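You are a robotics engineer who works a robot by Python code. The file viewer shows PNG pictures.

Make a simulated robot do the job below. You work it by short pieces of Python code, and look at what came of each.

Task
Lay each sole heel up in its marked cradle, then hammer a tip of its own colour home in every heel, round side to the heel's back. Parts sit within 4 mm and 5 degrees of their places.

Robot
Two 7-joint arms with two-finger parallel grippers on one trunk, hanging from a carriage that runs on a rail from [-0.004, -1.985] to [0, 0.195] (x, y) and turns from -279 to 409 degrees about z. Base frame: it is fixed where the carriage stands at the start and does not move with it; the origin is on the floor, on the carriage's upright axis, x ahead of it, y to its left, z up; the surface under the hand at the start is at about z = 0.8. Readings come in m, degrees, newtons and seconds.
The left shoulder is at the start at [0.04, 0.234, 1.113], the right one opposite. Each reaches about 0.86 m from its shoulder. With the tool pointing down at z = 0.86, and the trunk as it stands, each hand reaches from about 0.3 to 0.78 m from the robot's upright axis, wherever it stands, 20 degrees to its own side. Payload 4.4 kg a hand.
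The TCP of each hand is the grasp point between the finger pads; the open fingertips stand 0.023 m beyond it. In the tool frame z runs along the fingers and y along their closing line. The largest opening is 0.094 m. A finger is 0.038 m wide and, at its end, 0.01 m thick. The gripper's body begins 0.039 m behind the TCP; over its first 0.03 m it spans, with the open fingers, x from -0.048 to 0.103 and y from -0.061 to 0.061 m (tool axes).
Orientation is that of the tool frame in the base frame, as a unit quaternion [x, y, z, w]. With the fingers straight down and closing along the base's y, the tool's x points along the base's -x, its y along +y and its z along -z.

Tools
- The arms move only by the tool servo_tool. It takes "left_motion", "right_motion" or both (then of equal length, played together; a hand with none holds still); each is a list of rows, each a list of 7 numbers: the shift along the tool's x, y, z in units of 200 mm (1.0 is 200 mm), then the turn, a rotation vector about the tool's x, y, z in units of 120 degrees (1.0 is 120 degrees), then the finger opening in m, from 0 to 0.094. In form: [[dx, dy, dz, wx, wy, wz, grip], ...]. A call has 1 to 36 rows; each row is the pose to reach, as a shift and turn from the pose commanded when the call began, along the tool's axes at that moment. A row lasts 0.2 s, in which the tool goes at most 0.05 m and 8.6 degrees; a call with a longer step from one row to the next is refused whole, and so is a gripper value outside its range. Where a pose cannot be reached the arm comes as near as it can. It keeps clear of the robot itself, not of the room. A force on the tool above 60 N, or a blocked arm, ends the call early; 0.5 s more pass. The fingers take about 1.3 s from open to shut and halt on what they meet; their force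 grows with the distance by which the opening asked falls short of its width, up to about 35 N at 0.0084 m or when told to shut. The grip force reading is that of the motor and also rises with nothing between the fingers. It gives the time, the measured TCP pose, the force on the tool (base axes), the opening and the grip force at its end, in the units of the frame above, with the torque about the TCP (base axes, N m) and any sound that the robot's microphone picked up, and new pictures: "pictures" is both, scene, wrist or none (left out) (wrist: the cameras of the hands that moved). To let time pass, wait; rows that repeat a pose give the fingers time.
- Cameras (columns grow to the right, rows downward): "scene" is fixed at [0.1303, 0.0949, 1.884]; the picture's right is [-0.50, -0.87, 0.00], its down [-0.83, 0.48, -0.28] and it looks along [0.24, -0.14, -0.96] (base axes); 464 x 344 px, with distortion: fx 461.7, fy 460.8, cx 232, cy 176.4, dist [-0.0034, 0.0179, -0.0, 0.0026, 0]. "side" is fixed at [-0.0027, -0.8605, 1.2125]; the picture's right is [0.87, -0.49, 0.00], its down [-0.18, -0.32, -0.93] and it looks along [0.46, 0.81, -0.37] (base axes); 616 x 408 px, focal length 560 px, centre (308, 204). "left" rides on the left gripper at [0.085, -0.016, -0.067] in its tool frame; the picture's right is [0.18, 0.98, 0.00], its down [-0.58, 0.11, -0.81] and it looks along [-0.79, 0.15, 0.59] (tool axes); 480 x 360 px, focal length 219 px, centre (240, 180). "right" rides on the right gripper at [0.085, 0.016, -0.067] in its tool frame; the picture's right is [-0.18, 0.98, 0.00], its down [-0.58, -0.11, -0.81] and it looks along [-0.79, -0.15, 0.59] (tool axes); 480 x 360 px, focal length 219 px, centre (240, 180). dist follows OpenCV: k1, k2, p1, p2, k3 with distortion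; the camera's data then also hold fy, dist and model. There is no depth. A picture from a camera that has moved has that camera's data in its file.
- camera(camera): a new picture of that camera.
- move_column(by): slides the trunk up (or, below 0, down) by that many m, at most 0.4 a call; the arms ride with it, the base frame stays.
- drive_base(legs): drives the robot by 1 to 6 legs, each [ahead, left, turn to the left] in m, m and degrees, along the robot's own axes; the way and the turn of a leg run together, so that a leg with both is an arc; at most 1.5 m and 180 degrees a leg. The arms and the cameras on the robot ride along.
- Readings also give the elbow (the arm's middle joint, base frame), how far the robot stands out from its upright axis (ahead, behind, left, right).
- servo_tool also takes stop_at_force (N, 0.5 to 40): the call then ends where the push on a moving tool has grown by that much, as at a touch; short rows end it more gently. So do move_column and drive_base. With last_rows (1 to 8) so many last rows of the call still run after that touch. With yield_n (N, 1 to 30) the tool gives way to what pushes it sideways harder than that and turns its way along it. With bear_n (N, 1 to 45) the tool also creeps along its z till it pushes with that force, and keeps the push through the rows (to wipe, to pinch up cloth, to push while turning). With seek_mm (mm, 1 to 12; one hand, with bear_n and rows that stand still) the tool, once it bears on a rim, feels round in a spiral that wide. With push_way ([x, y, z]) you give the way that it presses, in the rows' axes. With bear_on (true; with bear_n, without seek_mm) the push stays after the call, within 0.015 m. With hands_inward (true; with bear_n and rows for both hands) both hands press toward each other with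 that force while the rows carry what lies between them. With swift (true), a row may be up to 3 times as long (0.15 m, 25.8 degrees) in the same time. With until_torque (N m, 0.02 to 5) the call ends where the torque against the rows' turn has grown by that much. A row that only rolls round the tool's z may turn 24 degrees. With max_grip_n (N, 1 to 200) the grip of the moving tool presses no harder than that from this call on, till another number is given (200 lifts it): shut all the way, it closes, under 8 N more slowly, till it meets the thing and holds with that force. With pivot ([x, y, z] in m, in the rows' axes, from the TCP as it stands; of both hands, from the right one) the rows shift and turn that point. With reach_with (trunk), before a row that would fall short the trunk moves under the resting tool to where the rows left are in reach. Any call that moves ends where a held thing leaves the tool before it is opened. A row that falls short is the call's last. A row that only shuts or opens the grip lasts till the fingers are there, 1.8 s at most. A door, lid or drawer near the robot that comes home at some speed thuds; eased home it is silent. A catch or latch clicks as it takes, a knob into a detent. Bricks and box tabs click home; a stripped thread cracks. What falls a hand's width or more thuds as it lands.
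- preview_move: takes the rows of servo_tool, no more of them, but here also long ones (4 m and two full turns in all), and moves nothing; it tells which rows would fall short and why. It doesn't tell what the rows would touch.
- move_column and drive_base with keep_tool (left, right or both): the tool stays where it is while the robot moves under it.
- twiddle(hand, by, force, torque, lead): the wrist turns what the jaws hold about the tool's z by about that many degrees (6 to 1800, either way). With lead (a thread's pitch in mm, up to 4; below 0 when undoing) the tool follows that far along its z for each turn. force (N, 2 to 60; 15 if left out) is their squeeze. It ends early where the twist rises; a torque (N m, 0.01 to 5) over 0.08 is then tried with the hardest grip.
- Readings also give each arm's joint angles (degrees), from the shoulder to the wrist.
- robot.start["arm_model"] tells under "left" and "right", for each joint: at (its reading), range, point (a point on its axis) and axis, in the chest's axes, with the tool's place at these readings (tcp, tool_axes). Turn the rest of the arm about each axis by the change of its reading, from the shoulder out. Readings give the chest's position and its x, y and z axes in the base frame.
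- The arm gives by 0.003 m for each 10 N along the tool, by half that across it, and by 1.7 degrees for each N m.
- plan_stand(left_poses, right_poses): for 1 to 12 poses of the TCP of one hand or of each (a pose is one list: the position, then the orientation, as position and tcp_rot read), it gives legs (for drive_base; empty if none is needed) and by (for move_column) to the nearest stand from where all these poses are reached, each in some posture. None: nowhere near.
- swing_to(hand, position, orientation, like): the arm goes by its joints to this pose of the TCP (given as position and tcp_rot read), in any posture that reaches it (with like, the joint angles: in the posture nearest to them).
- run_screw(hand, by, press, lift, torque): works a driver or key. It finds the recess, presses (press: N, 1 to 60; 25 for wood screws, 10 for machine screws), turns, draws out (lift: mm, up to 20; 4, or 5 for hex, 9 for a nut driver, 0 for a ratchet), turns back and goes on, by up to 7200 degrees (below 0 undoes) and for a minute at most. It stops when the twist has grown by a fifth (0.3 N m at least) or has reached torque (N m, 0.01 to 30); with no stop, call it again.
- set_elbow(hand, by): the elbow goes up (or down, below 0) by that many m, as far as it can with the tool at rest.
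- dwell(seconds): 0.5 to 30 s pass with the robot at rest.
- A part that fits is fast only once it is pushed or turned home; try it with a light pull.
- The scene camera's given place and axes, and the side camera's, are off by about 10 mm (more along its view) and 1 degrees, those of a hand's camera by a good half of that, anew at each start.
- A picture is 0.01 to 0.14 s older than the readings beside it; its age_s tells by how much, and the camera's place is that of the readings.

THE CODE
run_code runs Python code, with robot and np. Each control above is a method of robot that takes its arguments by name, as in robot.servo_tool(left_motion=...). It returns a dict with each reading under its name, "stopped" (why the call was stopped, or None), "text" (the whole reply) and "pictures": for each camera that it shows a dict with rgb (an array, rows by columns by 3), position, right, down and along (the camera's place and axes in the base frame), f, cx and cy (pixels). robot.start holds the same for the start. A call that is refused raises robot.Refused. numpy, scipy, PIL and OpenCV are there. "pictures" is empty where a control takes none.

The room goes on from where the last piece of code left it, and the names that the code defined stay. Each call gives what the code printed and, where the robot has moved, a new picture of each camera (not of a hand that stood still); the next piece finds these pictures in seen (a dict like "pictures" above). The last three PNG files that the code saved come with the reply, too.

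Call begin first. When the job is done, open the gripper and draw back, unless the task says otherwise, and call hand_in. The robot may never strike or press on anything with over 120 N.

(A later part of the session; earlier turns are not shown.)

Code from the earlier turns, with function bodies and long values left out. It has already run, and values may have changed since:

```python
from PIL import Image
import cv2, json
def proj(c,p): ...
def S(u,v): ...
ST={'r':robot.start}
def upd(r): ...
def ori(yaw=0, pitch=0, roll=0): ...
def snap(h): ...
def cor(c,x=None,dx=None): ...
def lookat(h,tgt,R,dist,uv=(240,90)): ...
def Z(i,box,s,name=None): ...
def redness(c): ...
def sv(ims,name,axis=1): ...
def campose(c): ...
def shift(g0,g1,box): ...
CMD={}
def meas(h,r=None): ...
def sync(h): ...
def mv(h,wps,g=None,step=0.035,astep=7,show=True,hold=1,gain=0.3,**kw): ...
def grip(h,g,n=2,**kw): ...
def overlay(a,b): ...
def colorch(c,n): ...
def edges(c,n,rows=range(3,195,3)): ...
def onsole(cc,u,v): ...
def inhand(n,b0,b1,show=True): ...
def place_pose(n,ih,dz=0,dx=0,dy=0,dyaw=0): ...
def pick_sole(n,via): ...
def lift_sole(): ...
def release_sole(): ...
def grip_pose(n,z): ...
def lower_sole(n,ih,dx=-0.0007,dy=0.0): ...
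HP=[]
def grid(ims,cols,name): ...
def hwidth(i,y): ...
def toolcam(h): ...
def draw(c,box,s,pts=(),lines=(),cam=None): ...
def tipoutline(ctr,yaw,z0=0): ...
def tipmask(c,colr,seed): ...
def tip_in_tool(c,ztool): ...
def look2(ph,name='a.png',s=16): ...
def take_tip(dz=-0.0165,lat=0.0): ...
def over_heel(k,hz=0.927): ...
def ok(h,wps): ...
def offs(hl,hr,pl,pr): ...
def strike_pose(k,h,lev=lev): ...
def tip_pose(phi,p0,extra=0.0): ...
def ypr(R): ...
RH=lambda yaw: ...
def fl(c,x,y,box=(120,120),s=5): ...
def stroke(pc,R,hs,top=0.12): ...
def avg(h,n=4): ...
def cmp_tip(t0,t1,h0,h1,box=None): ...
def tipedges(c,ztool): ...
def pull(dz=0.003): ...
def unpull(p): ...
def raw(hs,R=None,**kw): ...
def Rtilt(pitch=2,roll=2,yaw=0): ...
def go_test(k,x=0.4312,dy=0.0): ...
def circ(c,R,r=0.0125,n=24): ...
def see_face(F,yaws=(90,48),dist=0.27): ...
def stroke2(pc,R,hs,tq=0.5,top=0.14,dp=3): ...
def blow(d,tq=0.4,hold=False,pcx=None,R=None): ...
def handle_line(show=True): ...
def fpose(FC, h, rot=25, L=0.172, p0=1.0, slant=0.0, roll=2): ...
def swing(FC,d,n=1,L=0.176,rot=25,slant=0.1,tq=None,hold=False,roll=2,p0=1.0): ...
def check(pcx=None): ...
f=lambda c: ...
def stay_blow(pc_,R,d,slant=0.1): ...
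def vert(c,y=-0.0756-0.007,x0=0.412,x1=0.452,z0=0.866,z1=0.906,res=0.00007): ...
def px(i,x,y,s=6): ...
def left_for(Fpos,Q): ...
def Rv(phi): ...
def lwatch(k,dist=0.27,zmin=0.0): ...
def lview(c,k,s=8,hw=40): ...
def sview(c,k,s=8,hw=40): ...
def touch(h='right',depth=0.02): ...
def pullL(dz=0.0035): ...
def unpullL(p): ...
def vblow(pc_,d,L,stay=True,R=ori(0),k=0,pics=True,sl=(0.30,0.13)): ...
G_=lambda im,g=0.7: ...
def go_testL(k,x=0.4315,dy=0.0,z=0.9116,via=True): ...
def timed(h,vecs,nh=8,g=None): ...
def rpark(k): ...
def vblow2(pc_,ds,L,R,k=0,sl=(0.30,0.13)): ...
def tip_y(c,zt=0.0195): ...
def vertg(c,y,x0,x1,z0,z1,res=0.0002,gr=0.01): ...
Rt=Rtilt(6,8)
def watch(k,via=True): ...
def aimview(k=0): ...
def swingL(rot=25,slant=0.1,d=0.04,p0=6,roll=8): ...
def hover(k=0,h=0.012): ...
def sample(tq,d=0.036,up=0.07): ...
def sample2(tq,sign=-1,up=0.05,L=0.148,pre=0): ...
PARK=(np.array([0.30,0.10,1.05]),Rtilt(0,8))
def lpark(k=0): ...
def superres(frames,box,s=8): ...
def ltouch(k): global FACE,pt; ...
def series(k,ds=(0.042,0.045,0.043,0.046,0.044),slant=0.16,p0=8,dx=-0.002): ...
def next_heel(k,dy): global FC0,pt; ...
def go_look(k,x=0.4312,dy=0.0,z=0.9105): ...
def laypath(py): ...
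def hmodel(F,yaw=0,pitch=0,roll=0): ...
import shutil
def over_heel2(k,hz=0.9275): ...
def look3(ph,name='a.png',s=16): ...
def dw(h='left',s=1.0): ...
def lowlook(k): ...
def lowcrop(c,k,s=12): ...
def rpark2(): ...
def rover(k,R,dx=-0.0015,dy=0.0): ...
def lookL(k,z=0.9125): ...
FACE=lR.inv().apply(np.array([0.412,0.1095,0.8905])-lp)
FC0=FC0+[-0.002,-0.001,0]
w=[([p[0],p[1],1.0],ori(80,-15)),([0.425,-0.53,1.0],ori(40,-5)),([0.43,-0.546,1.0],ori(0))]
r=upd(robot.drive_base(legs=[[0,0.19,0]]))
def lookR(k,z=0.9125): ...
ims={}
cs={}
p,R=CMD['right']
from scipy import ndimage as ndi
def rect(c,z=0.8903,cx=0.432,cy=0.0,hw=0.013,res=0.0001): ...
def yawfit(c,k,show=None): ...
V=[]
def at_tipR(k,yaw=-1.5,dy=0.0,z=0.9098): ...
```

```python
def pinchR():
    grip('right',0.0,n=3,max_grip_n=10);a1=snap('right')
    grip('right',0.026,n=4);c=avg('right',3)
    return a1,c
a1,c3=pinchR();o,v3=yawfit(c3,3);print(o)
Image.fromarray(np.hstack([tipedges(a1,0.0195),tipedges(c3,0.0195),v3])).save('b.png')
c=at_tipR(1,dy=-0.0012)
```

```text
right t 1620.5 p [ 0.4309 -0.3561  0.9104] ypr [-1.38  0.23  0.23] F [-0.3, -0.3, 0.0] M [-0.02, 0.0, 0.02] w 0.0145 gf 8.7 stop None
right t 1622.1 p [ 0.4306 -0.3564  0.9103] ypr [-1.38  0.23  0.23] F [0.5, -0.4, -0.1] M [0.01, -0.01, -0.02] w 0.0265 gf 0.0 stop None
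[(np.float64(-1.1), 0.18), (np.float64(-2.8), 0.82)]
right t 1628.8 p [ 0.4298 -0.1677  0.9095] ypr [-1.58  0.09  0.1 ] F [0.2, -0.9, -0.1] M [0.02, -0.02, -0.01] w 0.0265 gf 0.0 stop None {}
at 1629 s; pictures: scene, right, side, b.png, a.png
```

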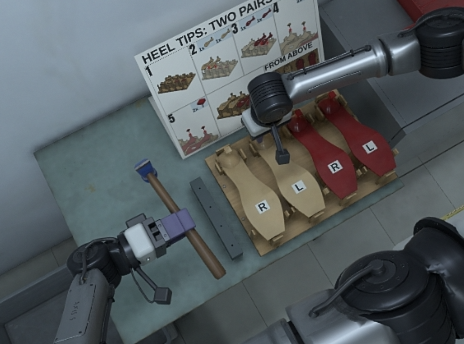

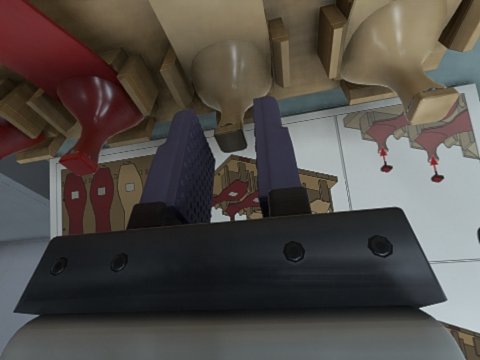

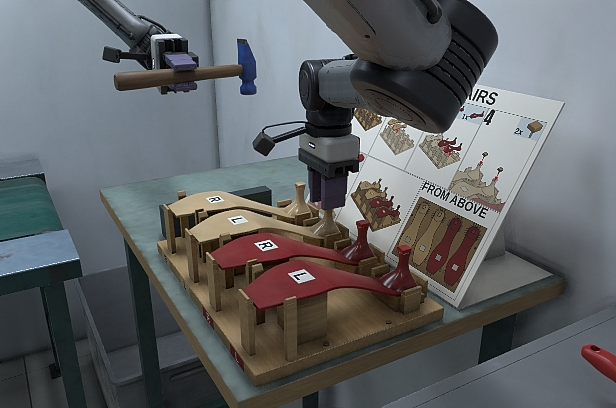

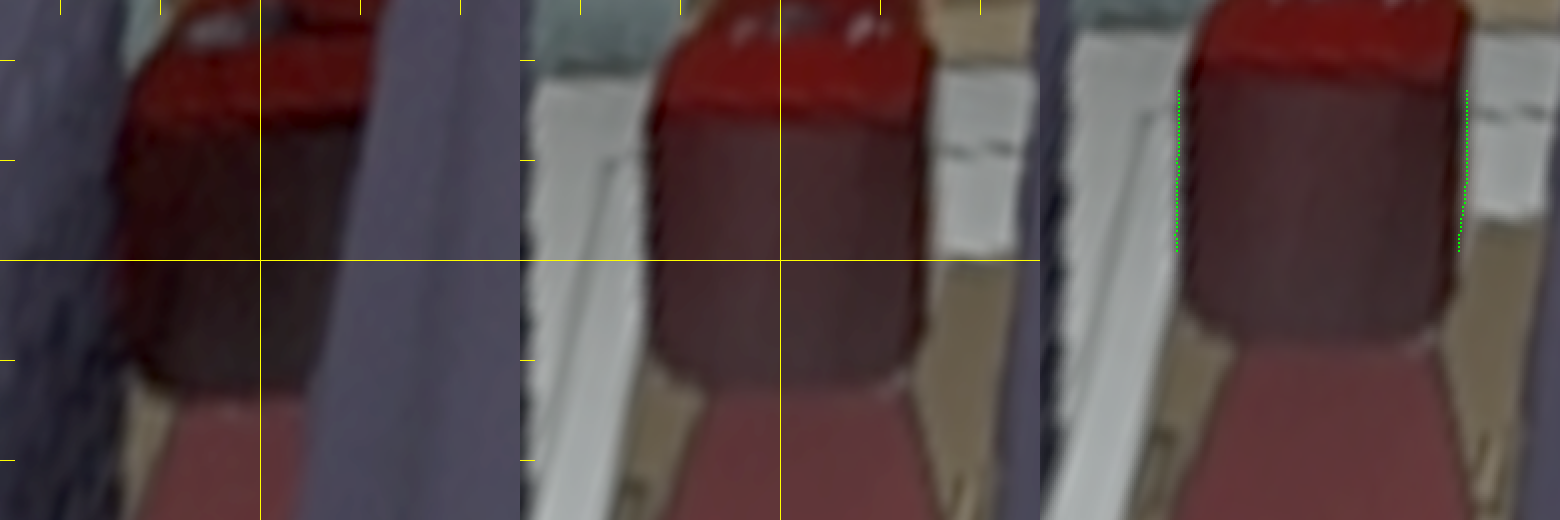

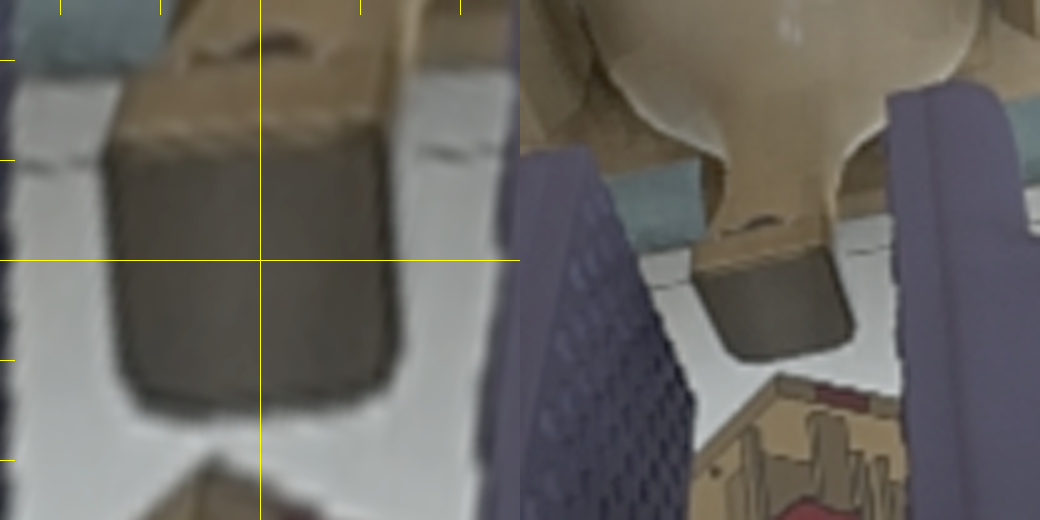

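```python
a1,c1=pinchR();o,v1=yawfit(c1,1);print(o)
Image.fromarray(np.hstack([tipedges(a1,0.0195),tipedges(c1,0.0195),v1])).save('c.png')
p,R=CMD['right'];mv('right',[([p[0],p[1],0.975],R),([0.425,-0.22,0.985],ori(30,-5))],step=0.012,hold=1)
watch(1)
OFF=FC0-np.array([HP[3][0]+0.0007,HP[3][1]-0.0002,0.889])
FC0=np.array([HP[1][0]+0.0007,HP[1][1]-0.0002,0.889])+OFF+[0.001,-0.001,0];pt=FC0-Rt.apply(FACE)
w=[([0.305,-0.05,1.05],Rt),(pt+[0,0,0.08],Rt)]
if ok('left',w):
    mv('left',w,step=0.02,astep=4,hold=2)
    ltouch(1)
```

```text
right t 1630.8 p [ 0.4321 -0.1676  0.9097] ypr [-1.49  0.12  0.11] F [0.4, -0.6, 0.8] M [0.01, 0.02, -0.01] w 0.0146 gf 8.3 stop None
right t 1632.2 p [ 0.4318 -0.168   0.9095] ypr [-1.49  0.23  0.11] F [0.2, -0.3, -0.1] M [-0.02, 0.03, 0.01] w 0.0262 gf 0.1 stop None
[(np.float64(-1.3), 0.32), (np.float64(-1.0), 0.44)]
right t 1635.0 p [ 0.4239 -0.219   0.9846] ypr [30.13 -5.04  0.05] F [0.1, 0.4, -0.4] M [-0.04, -0.01, 0.04] w 0.0262 gf 0.0 stop None {}
right t 1638.0 p [ 0.4245 -0.3409  0.9576] ypr [ 90.13 -21.82   0.11] F [0.2, 0.2, -0.4] M [-0.01, -0.01, 0.04] w 0.0936 gf 0.0 stop None {}
left t 1641.6 p [ 0.3125 -0.166   1.0311] ypr [-0.14 -5.91  8.01] F [-0.5, 0.3, -4.7] M [0.0, 0.51, -0.02] w 0.025 gf 35.4 stop None {}
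left t 1643.2 p [ 0.3126 -0.166   0.9595] ypr [-0.05 -5.95  7.96] F [0.7, -0.5, -5.0] M [-0.04, 0.5, 0.03] w 0.025 gf 34.6 stop None {}
left t 1647.4 p [ 0.3133 -0.1669  0.9505] ypr [-0.05 -5.65  8.13] F [0.2, -0.3, -3.5] M [0.01, 0.34, 0.07] w 0.025 gf 35.2 stop stopped in row 18 (left hand): the force on the tool changed by as much as was asked; the commanded pose now lies on the row's line, as far along as the tool got {}
dz -0.0008508132006417313
at 1648 s; pictures: scene, right, left, side, c.png, a.png, b.png
```

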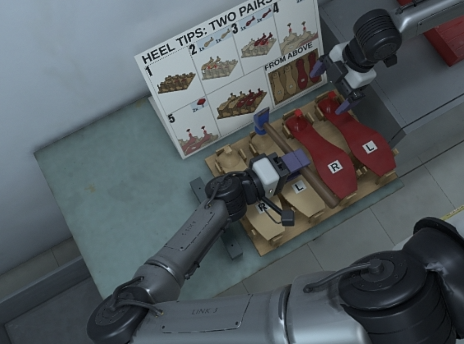

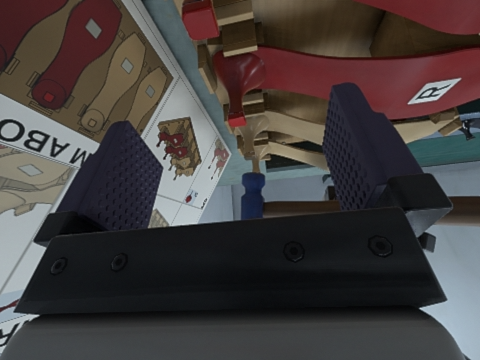

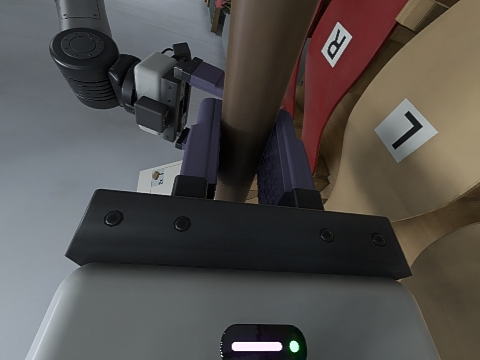

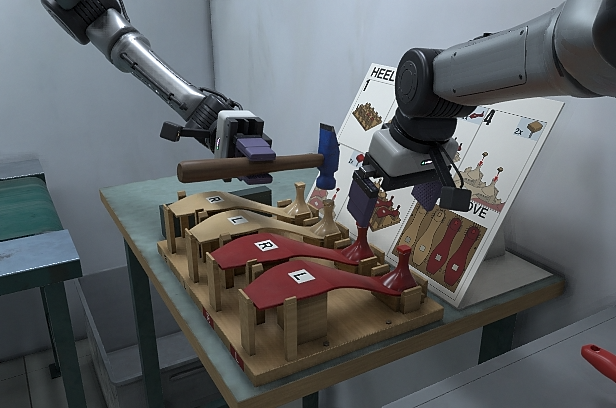

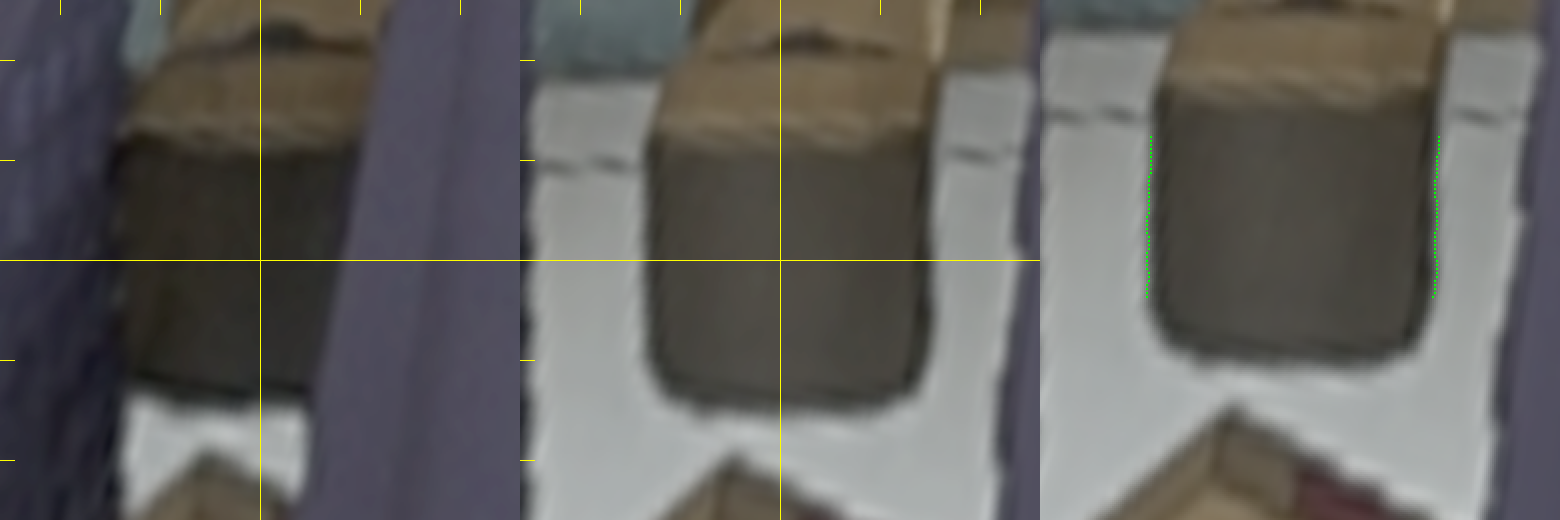

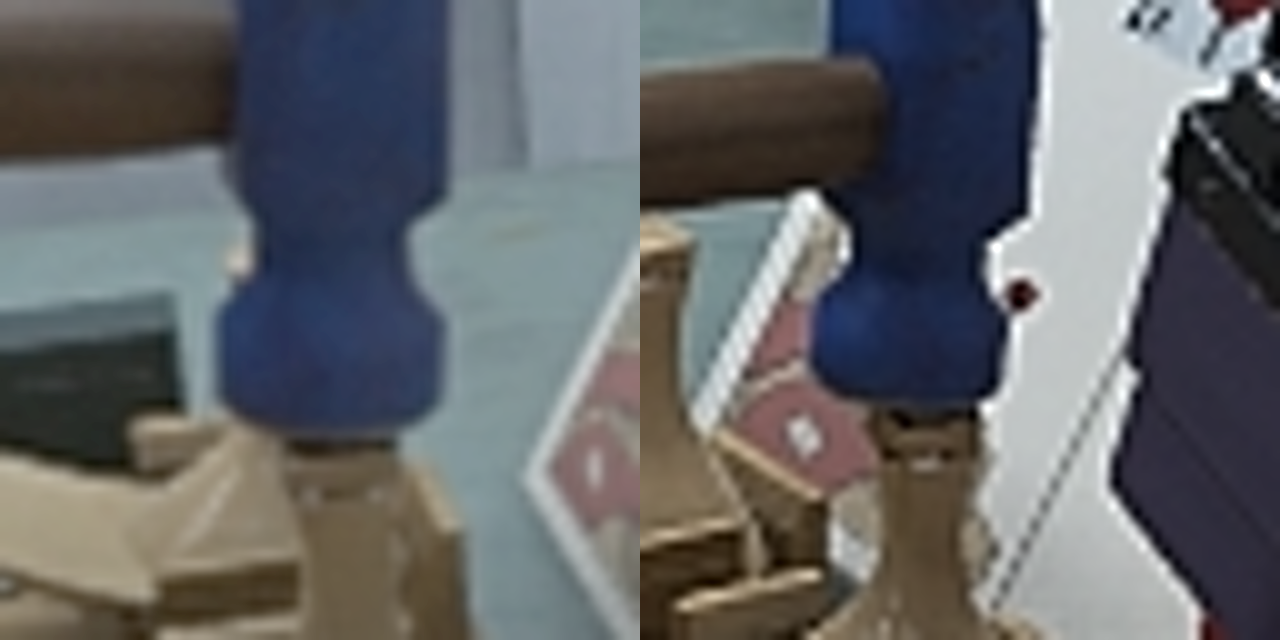

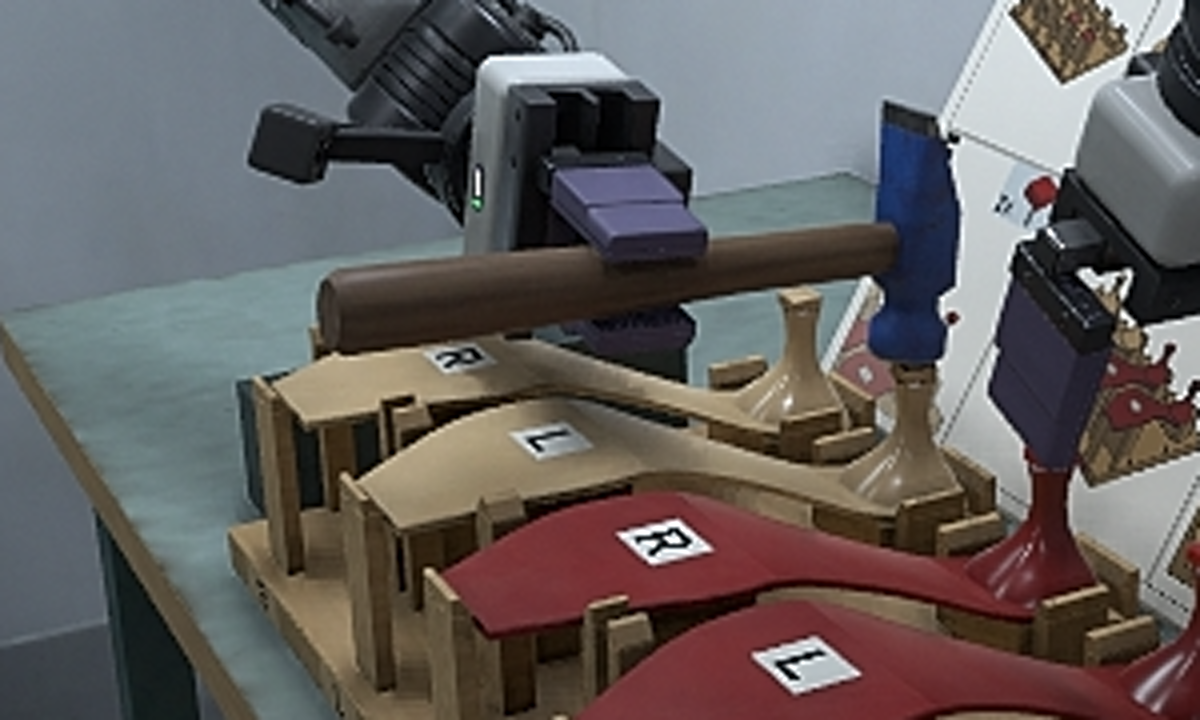

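```python
FC0=FC0+[0.0015,-0.0032,0];pt=FC0-Rt.apply(FACE)
L=swingL(d=0.044,p0=8,slant=0.16);a=fpose(FC0,L-0.044,25,L,8,0.16,8);b=fpose(FC0,-0.044,25,L,8,0.16,8)
if ok('left',[a,b,a]): series(1,ds=(0.043,0.045,0.044))
OFF=FC0-np.array([HP[1][0]+0.0007,HP[1][1]-0.0002,0.889])+[-0.0015,0,0]
next_heel(3,-0.188)
FC0=FC0+OFF;pt=FC0-Rt.apply(FACE);print(FC0,CMD['right'][0])
ltouch(3)
```

```text
left t 1652.5 p [ 0.3001 -0.1924  1.065 ] ypr [ 0.28 11.17  7.81] F [-1.0, 0.1, -4.4] M [-0.02, 0.5, -0.01] w 0.025 gf 35.3 stop None
['stops so far: 1, the hardest at 116 N']
left t 1654.5 p [ 0.2964 -0.1938  1.065 ] ypr [ 0.13 11.16  7.66] F [-0.5, 0.7, -5.2] M [0.01, 0.5, 0.07] w 0.0249 gf 34.9 stop None
['stops so far: 1, the hardest at 116 N']
left t 1656.5 p [ 0.299  -0.1911  1.0645] ypr [-0.06 11.3   7.84] F [-0.9, 0.0, -4.2] M [-0.04, 0.49, 0.0] w 0.025 gf 35.3 stop None
['stops so far: 1, the hardest at 116 N']
left t 1659.0 p [ 0.313  -0.1699  0.9634] ypr [ 0.02 -5.99  8.04] F [0.2, 0.1, -4.6] M [-0.01, 0.46, -0.01] w 0.025 gf 34.9 stop None {}
[-0.005, -0.4836, -0.2] None
[ 0.4314 -0.3645  0.889 ] [ 0.4241 -0.5271  0.9566]
left t 1663.8 p [ 0.3129 -0.3595  0.9588] ypr [ 0.04 -6.05  7.99] F [0.4, 0.6, -5.6] M [-0.02, 0.47, 0.03] w 0.025 gf 34.5 stop None {}
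left t 1667.6 p [ 0.3131 -0.3586  0.9512] ypr [ 0.05 -5.76  7.98] F [0.4, 0.5, -2.8] M [0.0, 0.27, -0.03] w 0.025 gf 34.8 stop stopped in row 16 (left hand): the force on the tool changed by as much as was asked; the commanded pose now lies on the row's line, as far along as the tool got {}
dz 0.0006838698160460677
at 1669 s; pictures: scene, right, left, side, c.png, a.png, b.png
```

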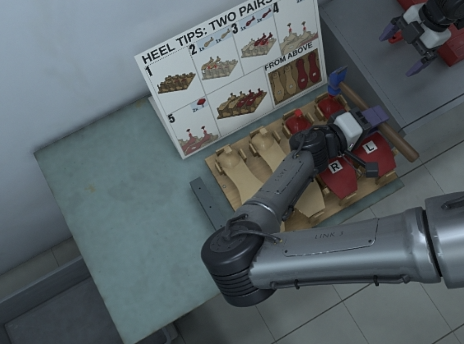

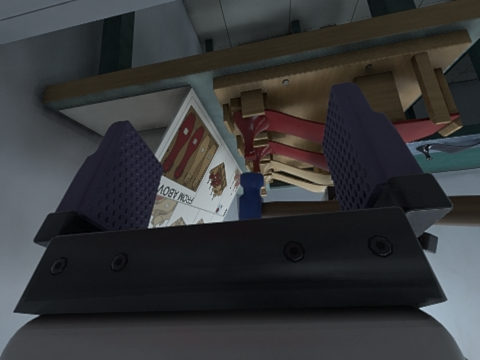

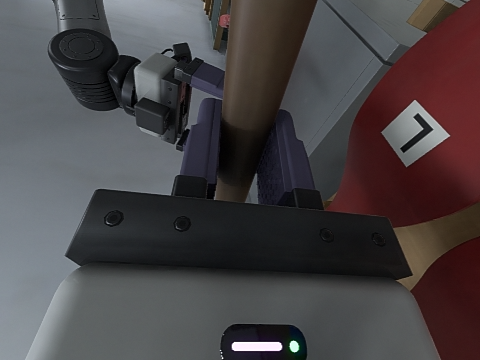

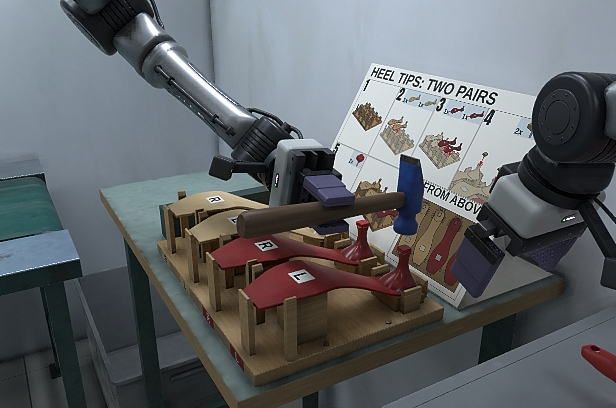

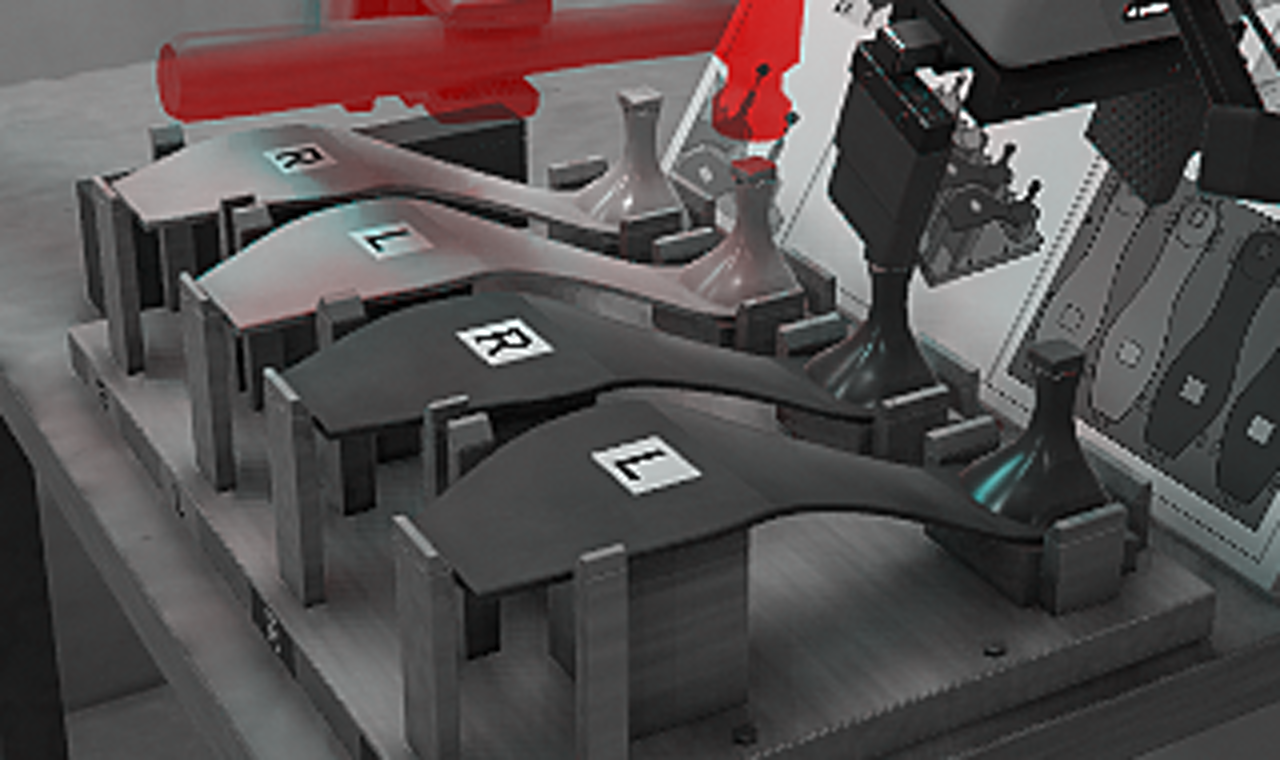

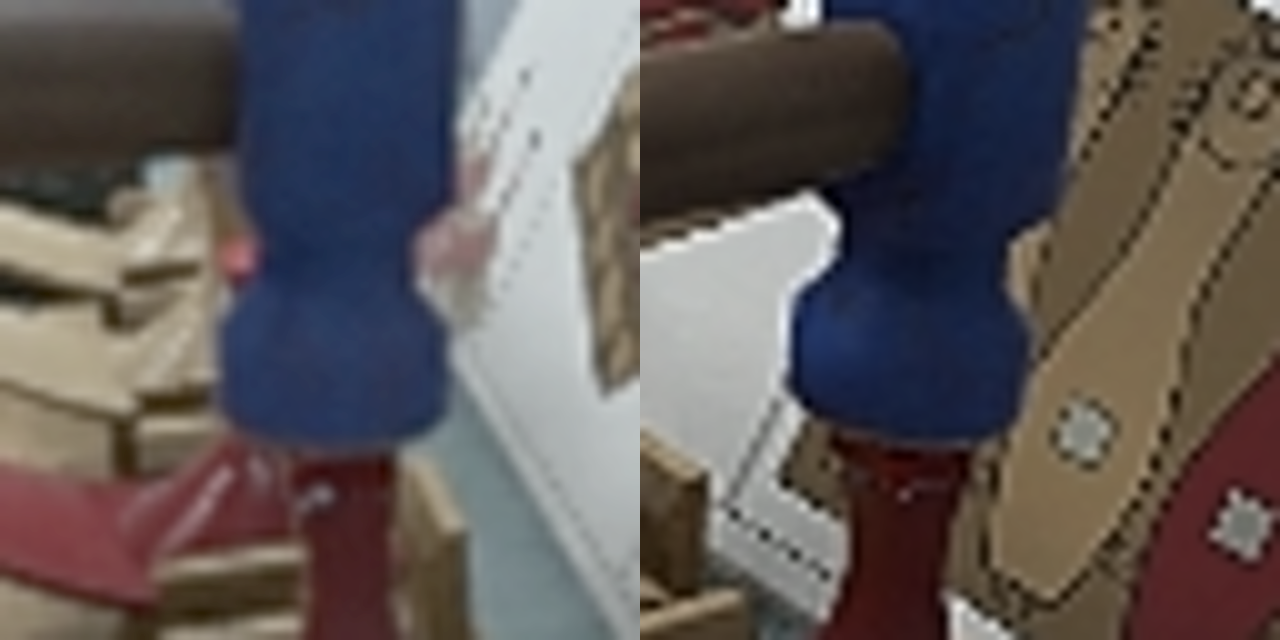

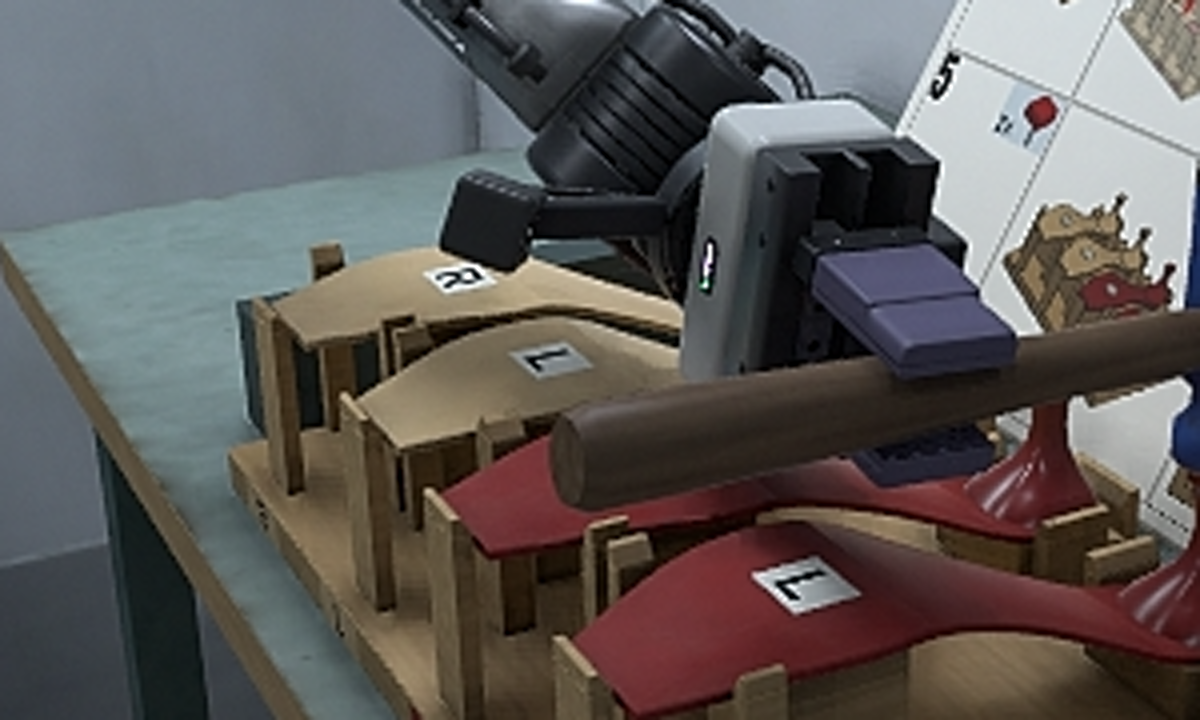

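```python
FC0=FC0+[0.0013,0.0025,0];pt=FC0-Rt.apply(FACE)
L=swingL(d=0.044,p0=8,slant=0.16);a=fpose(FC0,L-0.044,25,L,8,0.16,8);b=fpose(FC0,-0.044,25,L,8,0.16,8)
if ok('left',[a,b,a]): series(3,ds=(0.043,0.045,0.044))
shutil.copy('a.png','b.png')
p,R=CMD['left']
w=[([p[0],p[1],1.05],R),([0.30,-0.09,1.06],PARK[1])]
if ok('left',w): mv('left',w,step=0.02,astep=4)
p,R=CMD['right']
w=[([p[0],p[1],1.0],ori(80,-15)),([0.425,-0.53,1.0],ori(40,-5)),([0.43,-0.546,1.0],ori(0))]
if ok('right',w): mv('right',w,g=0.034,step=0.02,hold=1)
r=upd(robot.drive_base(legs=[[0,0.19,0]]));print(r['robot x, y, heading'],r['stopped']);sync('left');sync('right')
V={}
for k in (3,2,1,0):
    cs[k],ims[k]=lookR(k);o,V[k]=yawfit(cs[k],k);print(k,o)
grid([V[k] for k in range(4)],2,'a.png')
p,R=CMD['right'];mv('right',[([p[0],p[1],0.98],R)],step=0.012,hold=1)
```

```text
left t 1673.9 p [ 0.2992 -0.3789  1.0671] ypr [ 0.1  11.48  7.82] F [0.2, -0.6, -5.5] M [-0.03, 0.49, 0.03] w 0.025 gf 35.5 stop None
['stops so far: 1, the hardest at 116 N']
left t 1675.9 p [ 0.3006 -0.3818  1.0646] ypr [-0.03 10.98  7.84] F [-1.0, -0.1, -4.7] M [-0.04, 0.51, 0.02] w 0.025 gf 35.0 stop None
['stops so far: 1, the hardest at 116 N']
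left t 1678.0 p [ 0.2992 -0.3819  1.0692] ypr [ 0.06 11.23  7.51] F [0.5, 0.2, -4.6] M [-0.03, 0.51, 0.03] w 0.025 gf 34.2 stop None
['stops so far: 1, the hardest at 116 N']
left t 1680.8 p [ 0.3161 -0.3577  0.9642] ypr [-0.16 -6.21  7.72] F [-0.2, 0.3, -4.1] M [0.03, 0.46, -0.01] w 0.025 gf 34.9 stop None {}
left t 1685.2 p [ 0.2989 -0.0894  1.0602] ypr [ 0.19 -0.14  7.88] F [-0.2, 0.4, -4.3] M [-0.05, 0.52, 0.01] w 0.025 gf 34.9 stop None {}
right t 1688.8 p [ 0.4301 -0.5468  0.9999] ypr [ 0.05  0.04 -0.03] F [0.1, -0.4, 0.1] M [0.0, -0.02, -0.03] w 0.0425 gf 0.1 stop None {}
[-0.0054, -0.2939, -0.2] None
right t 1696.4 p [ 0.4307 -0.3565  0.9123] ypr [ 0.16 -0.35  0.02] F [-0.7, -0.2, -0.3] M [0.03, 0.04, 0.01] w 0.0358 gf 0.1 stop None {}
3 [(np.float64(0.3), 0.48), (np.float64(0.1), 0.5)]
right t 1702.2 p [ 0.4301 -0.2624  0.912 ] ypr [ 0.05 -0.02 -0.03] F [0.3, 0.0, -0.1] M [-0.01, 0.0, -0.02] w 0.0391 gf 0.1 stop None {}
2 [(np.float64(0.1), 0.58), (np.float64(0.3), 0.49)]
right t 1707.5 p [ 0.4303 -0.1674  0.913 ] ypr [-0.04 -0.08  0.16] F [0.0, 0.3, 0.6] M [-0.03, -0.01, -0.02] w 0.0341 gf 0.1 stop None {}
1 [(np.float64(-0.1), 0.25), (np.float64(-0.7), 0.39)]
right t 1712.4 p [ 0.4306 -0.0758  0.914 ] ypr [-0.02 -0.06  0.08] F [0.3, -0.5, 0.0] M [0.04, -0.02, 0.0] w 0.0341 gf 0.1 stop None {}
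0 [(np.float64(-0.5), 0.28), (np.float64(-1.0), 0.79)]
right t 1714.0 p [ 0.4332 -0.0759  0.9815] ypr [ 0.01 -0.13  0.19] F [0.5, 0.5, -0.1] M [-0.01, -0.02, -0.01] w 0.0341 gf 0.0 stop None {}
at 1714 s; pictures: scene, right, left, side, c.png, b.png, a.png
```

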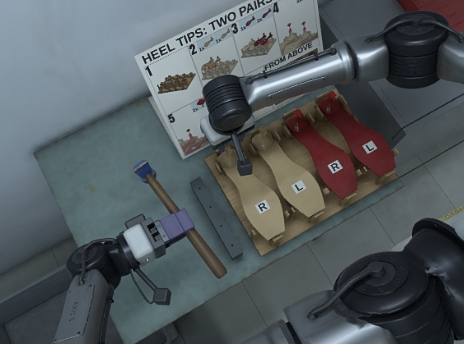

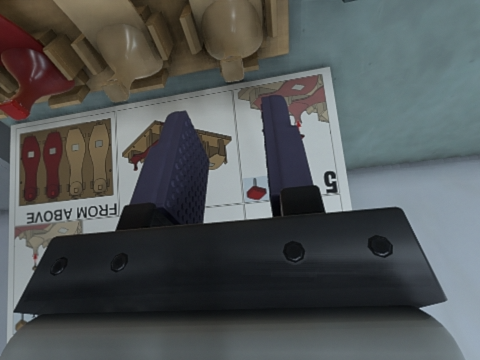

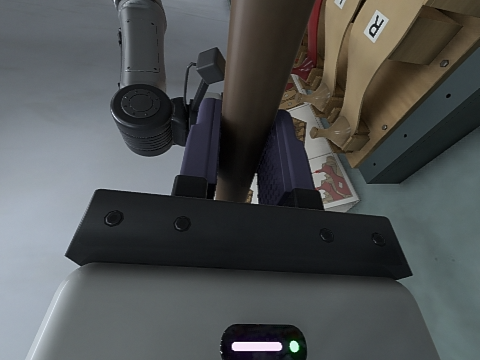

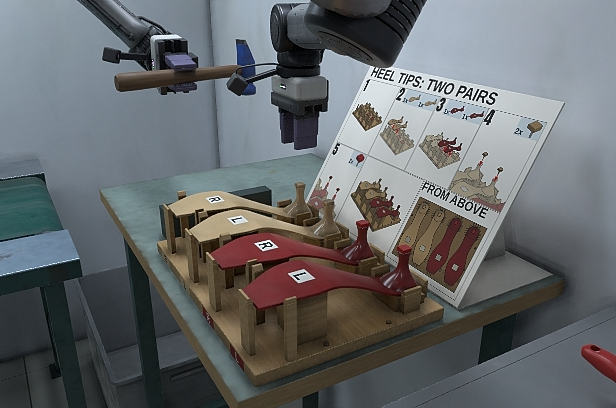

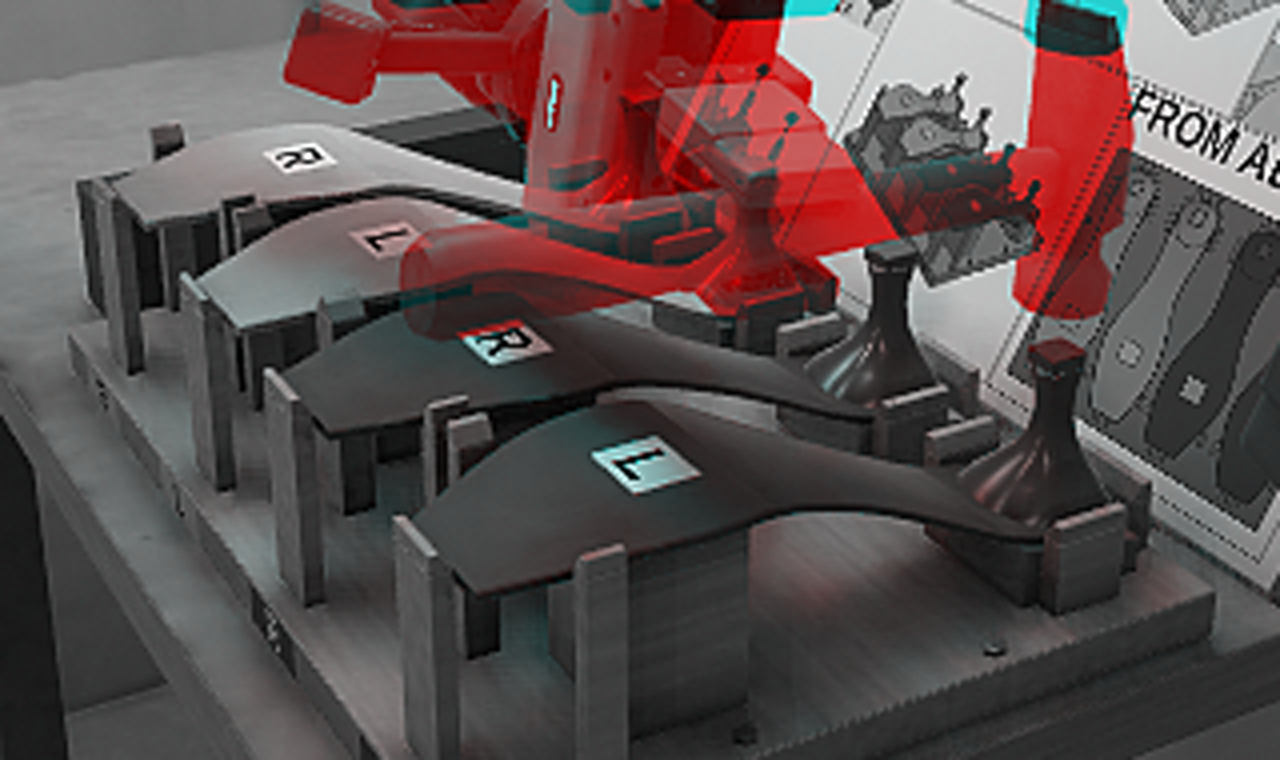

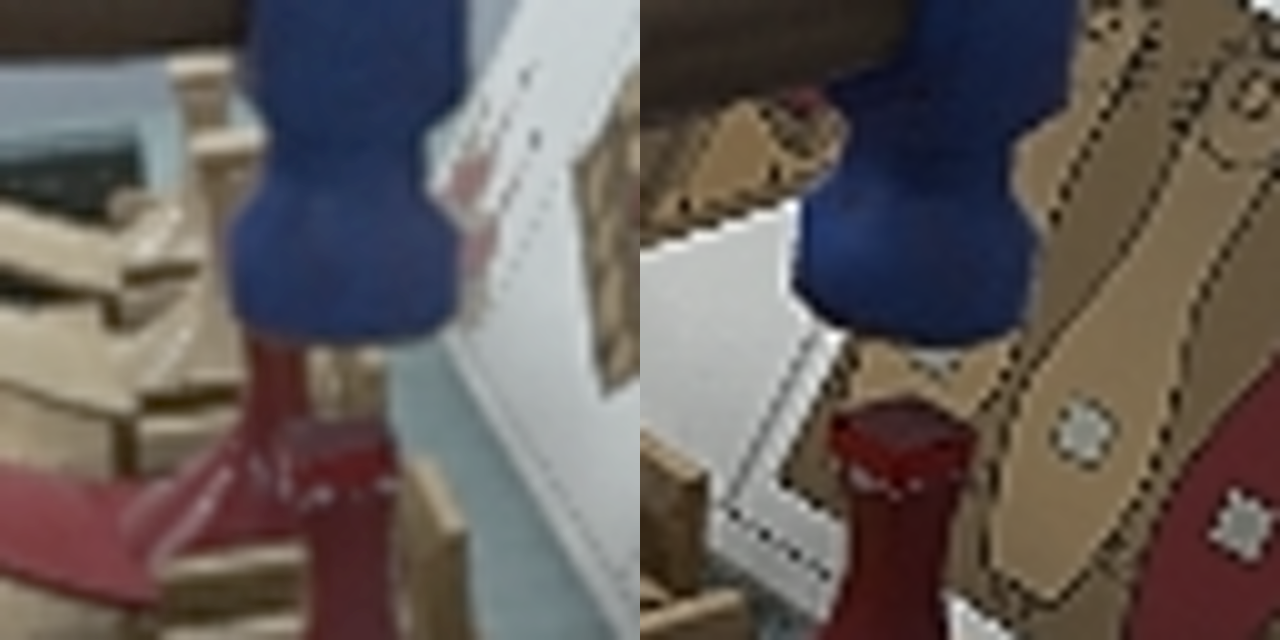

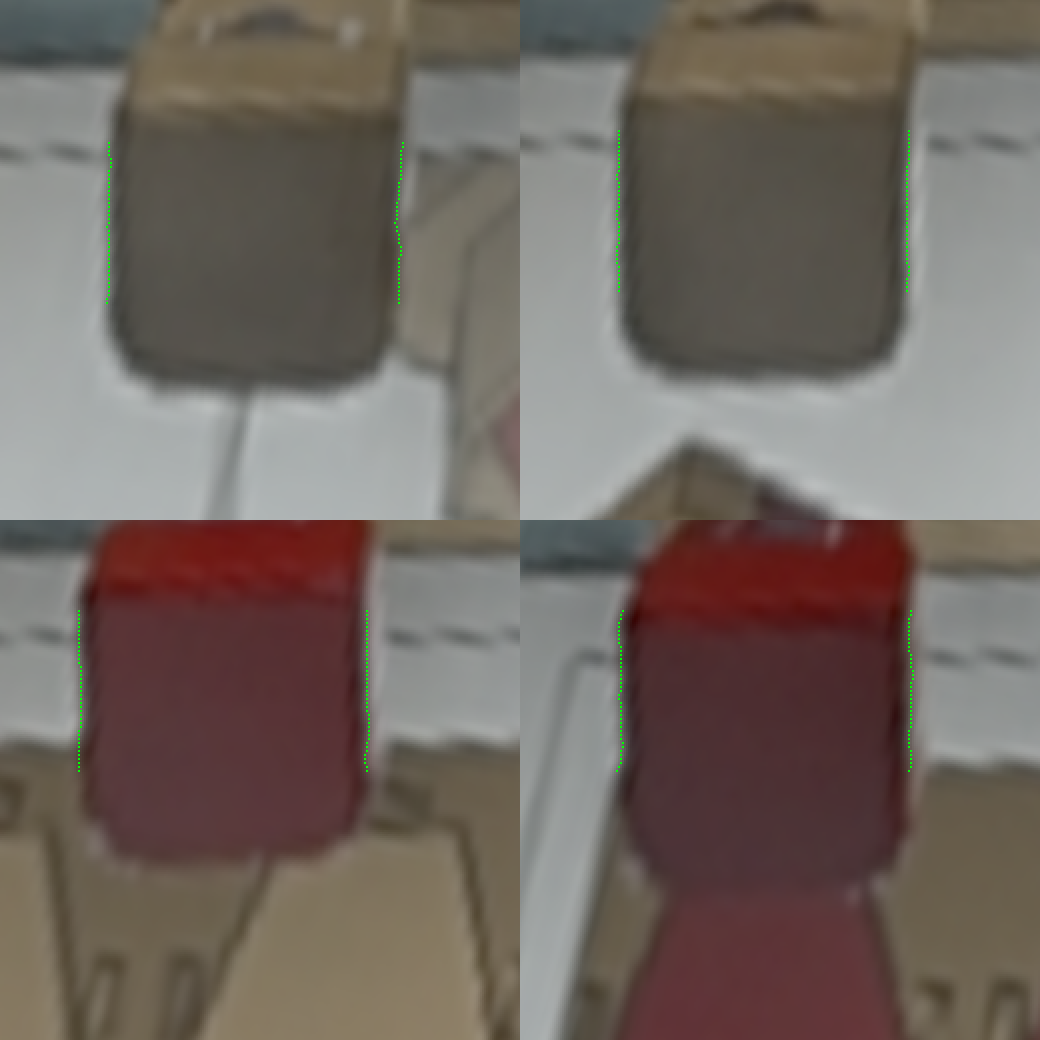

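```python
p,R=CMD['right'];mv('right',[([p[0],p[1],1.02],R),([0.40,-0.33,1.10],R)],step=0.025,hold=1)
p,R=CMD['left']
w=[([0.30,-0.08,1.07],R)]
if ok('left',w): mv('left',w,step=0.02,hold=1)
r=upd(robot.drive_base(legs=[[0,0.231,0]]));print(r['robot x, y, heading'],r['stopped']);sync('left');sync('right')
Q0=np.array([0.247,0.186,0.8235])
a=tip_pose(78,Q0,0.10)
w=[([0.28,0.17,1.05],Rtilt(0,8,15)),([0.23,0.18,1.0],Rtilt(0,9,60)),a]
full=w+[tip_pose(74,Q0,0.02)]+[tip_pose(f,Q0) for f in (70,60,45,30,15,2)]
print(ok('left',full),ST['r']['left_joint angles'],ST['r']['left_elbow'])
```

```text
right t 1717.4 p [ 0.3989 -0.3303  1.0993] ypr [-0.04 -0.06  0.12] F [0.6, -0.1, -0.1] M [-0.03, 0.0, 0.02] w 0.0341 gf 0.1 stop None {}
left t 1720.0 p [ 0.2993 -0.0784  1.0694] ypr [ 0.28 -0.15  7.86] F [-0.5, 0.4, -4.7] M [-0.04, 0.49, -0.01] w 0.0249 gf 35.3 stop None {}
[0.0017, -0.0632, -0.3] None
True [38.0, 74.6, -83.8, 121.0, -10.9, 38.3, 142.3] [0.1241, 0.5263, 1.2663]
at 1722 s; pictures: scene, right, left, side
```

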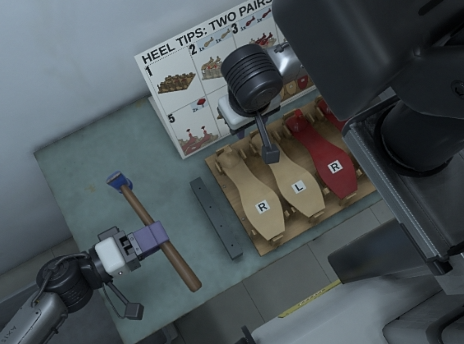

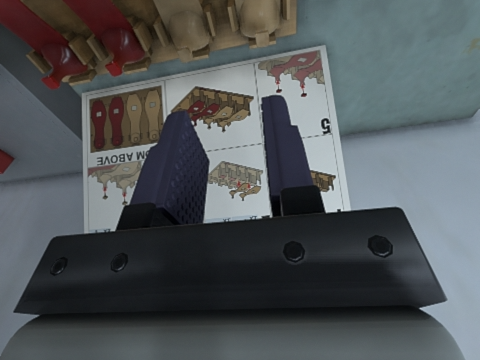

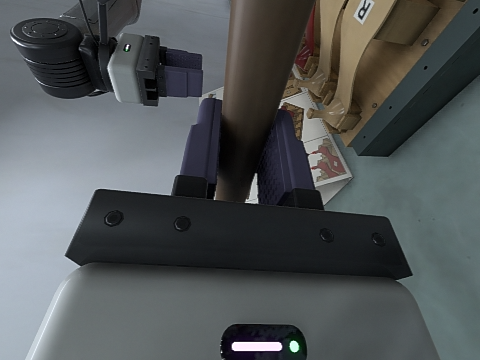

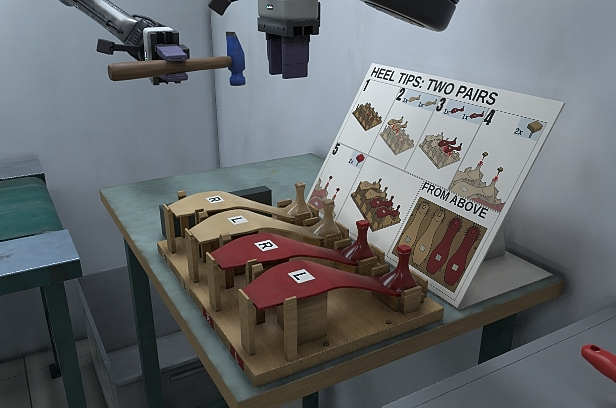

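```python
r=mv('left',w[:2],step=0.015,astep=4,hold=1);print(r['left_joint angles'],r['left_elbow'])
r=mv('left',w[2:],step=0.012,astep=3,hold=2);print(r['left_joint angles'],r['left_elbow'])
rest=[tip_pose(74,Q0,0.02)]+[tip_pose(f,Q0) for f in (70,60,45,30,15,2)]
print(ok('left',rest))
v=lookat('right',np.array([0.22,0.28,0.83]),ori(110,-15),0.42,(240,120));print(v[0])
ww=[([0.42,-0.08,1.08],ori(60,-5)),v]
if ok('right',ww): mv('right',ww,g=0.094,step=0.025,hold=2)
s0=robot.start['pictures']['scene'];sc=snap('scene');sv([Z(s0,(40,150,260,340),3),Z(sc,(40,150,260,340),3)],'a.png')
```

```text
left t 1726.0 p [0.2301 0.1786 0.9986] ypr [60.03 -0.03  8.81] F [0.1, 0.5, -5.4] M [-0.44, 0.23, 0.02] w 0.0249 gf 35.0 stop None {}
[-18.0, 69.7, -59.4, 129.9, 84.2, 45.8, 33.7] [0.0109, 0.5148, 1.2131]
left t 1728.7 p [0.1885 0.1847 0.9487] ypr [90.08  0.17 11.83] F [-0.2, -0.1, -4.6] M [-0.52, -0.03, -0.02] w 0.0249 gf 35.3 stop None {}
[-28.2, 53.3, -57.5, 124.4, 92.9, 68.9, 21.0] [-0.0583, 0.4579, 1.1415]
True
[0.2694 0.0494 1.0392]
right t 1732.9 p [0.271  0.0484 1.0403] ypr [109.97 -14.99  -0.43] F [0.6, 0.2, 0.4] M [0.0, 0.01, 0.0] w 0.0941 gf 0.0 stop None {}
at 1733 s; pictures: scene, right, left, side, a.png
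```

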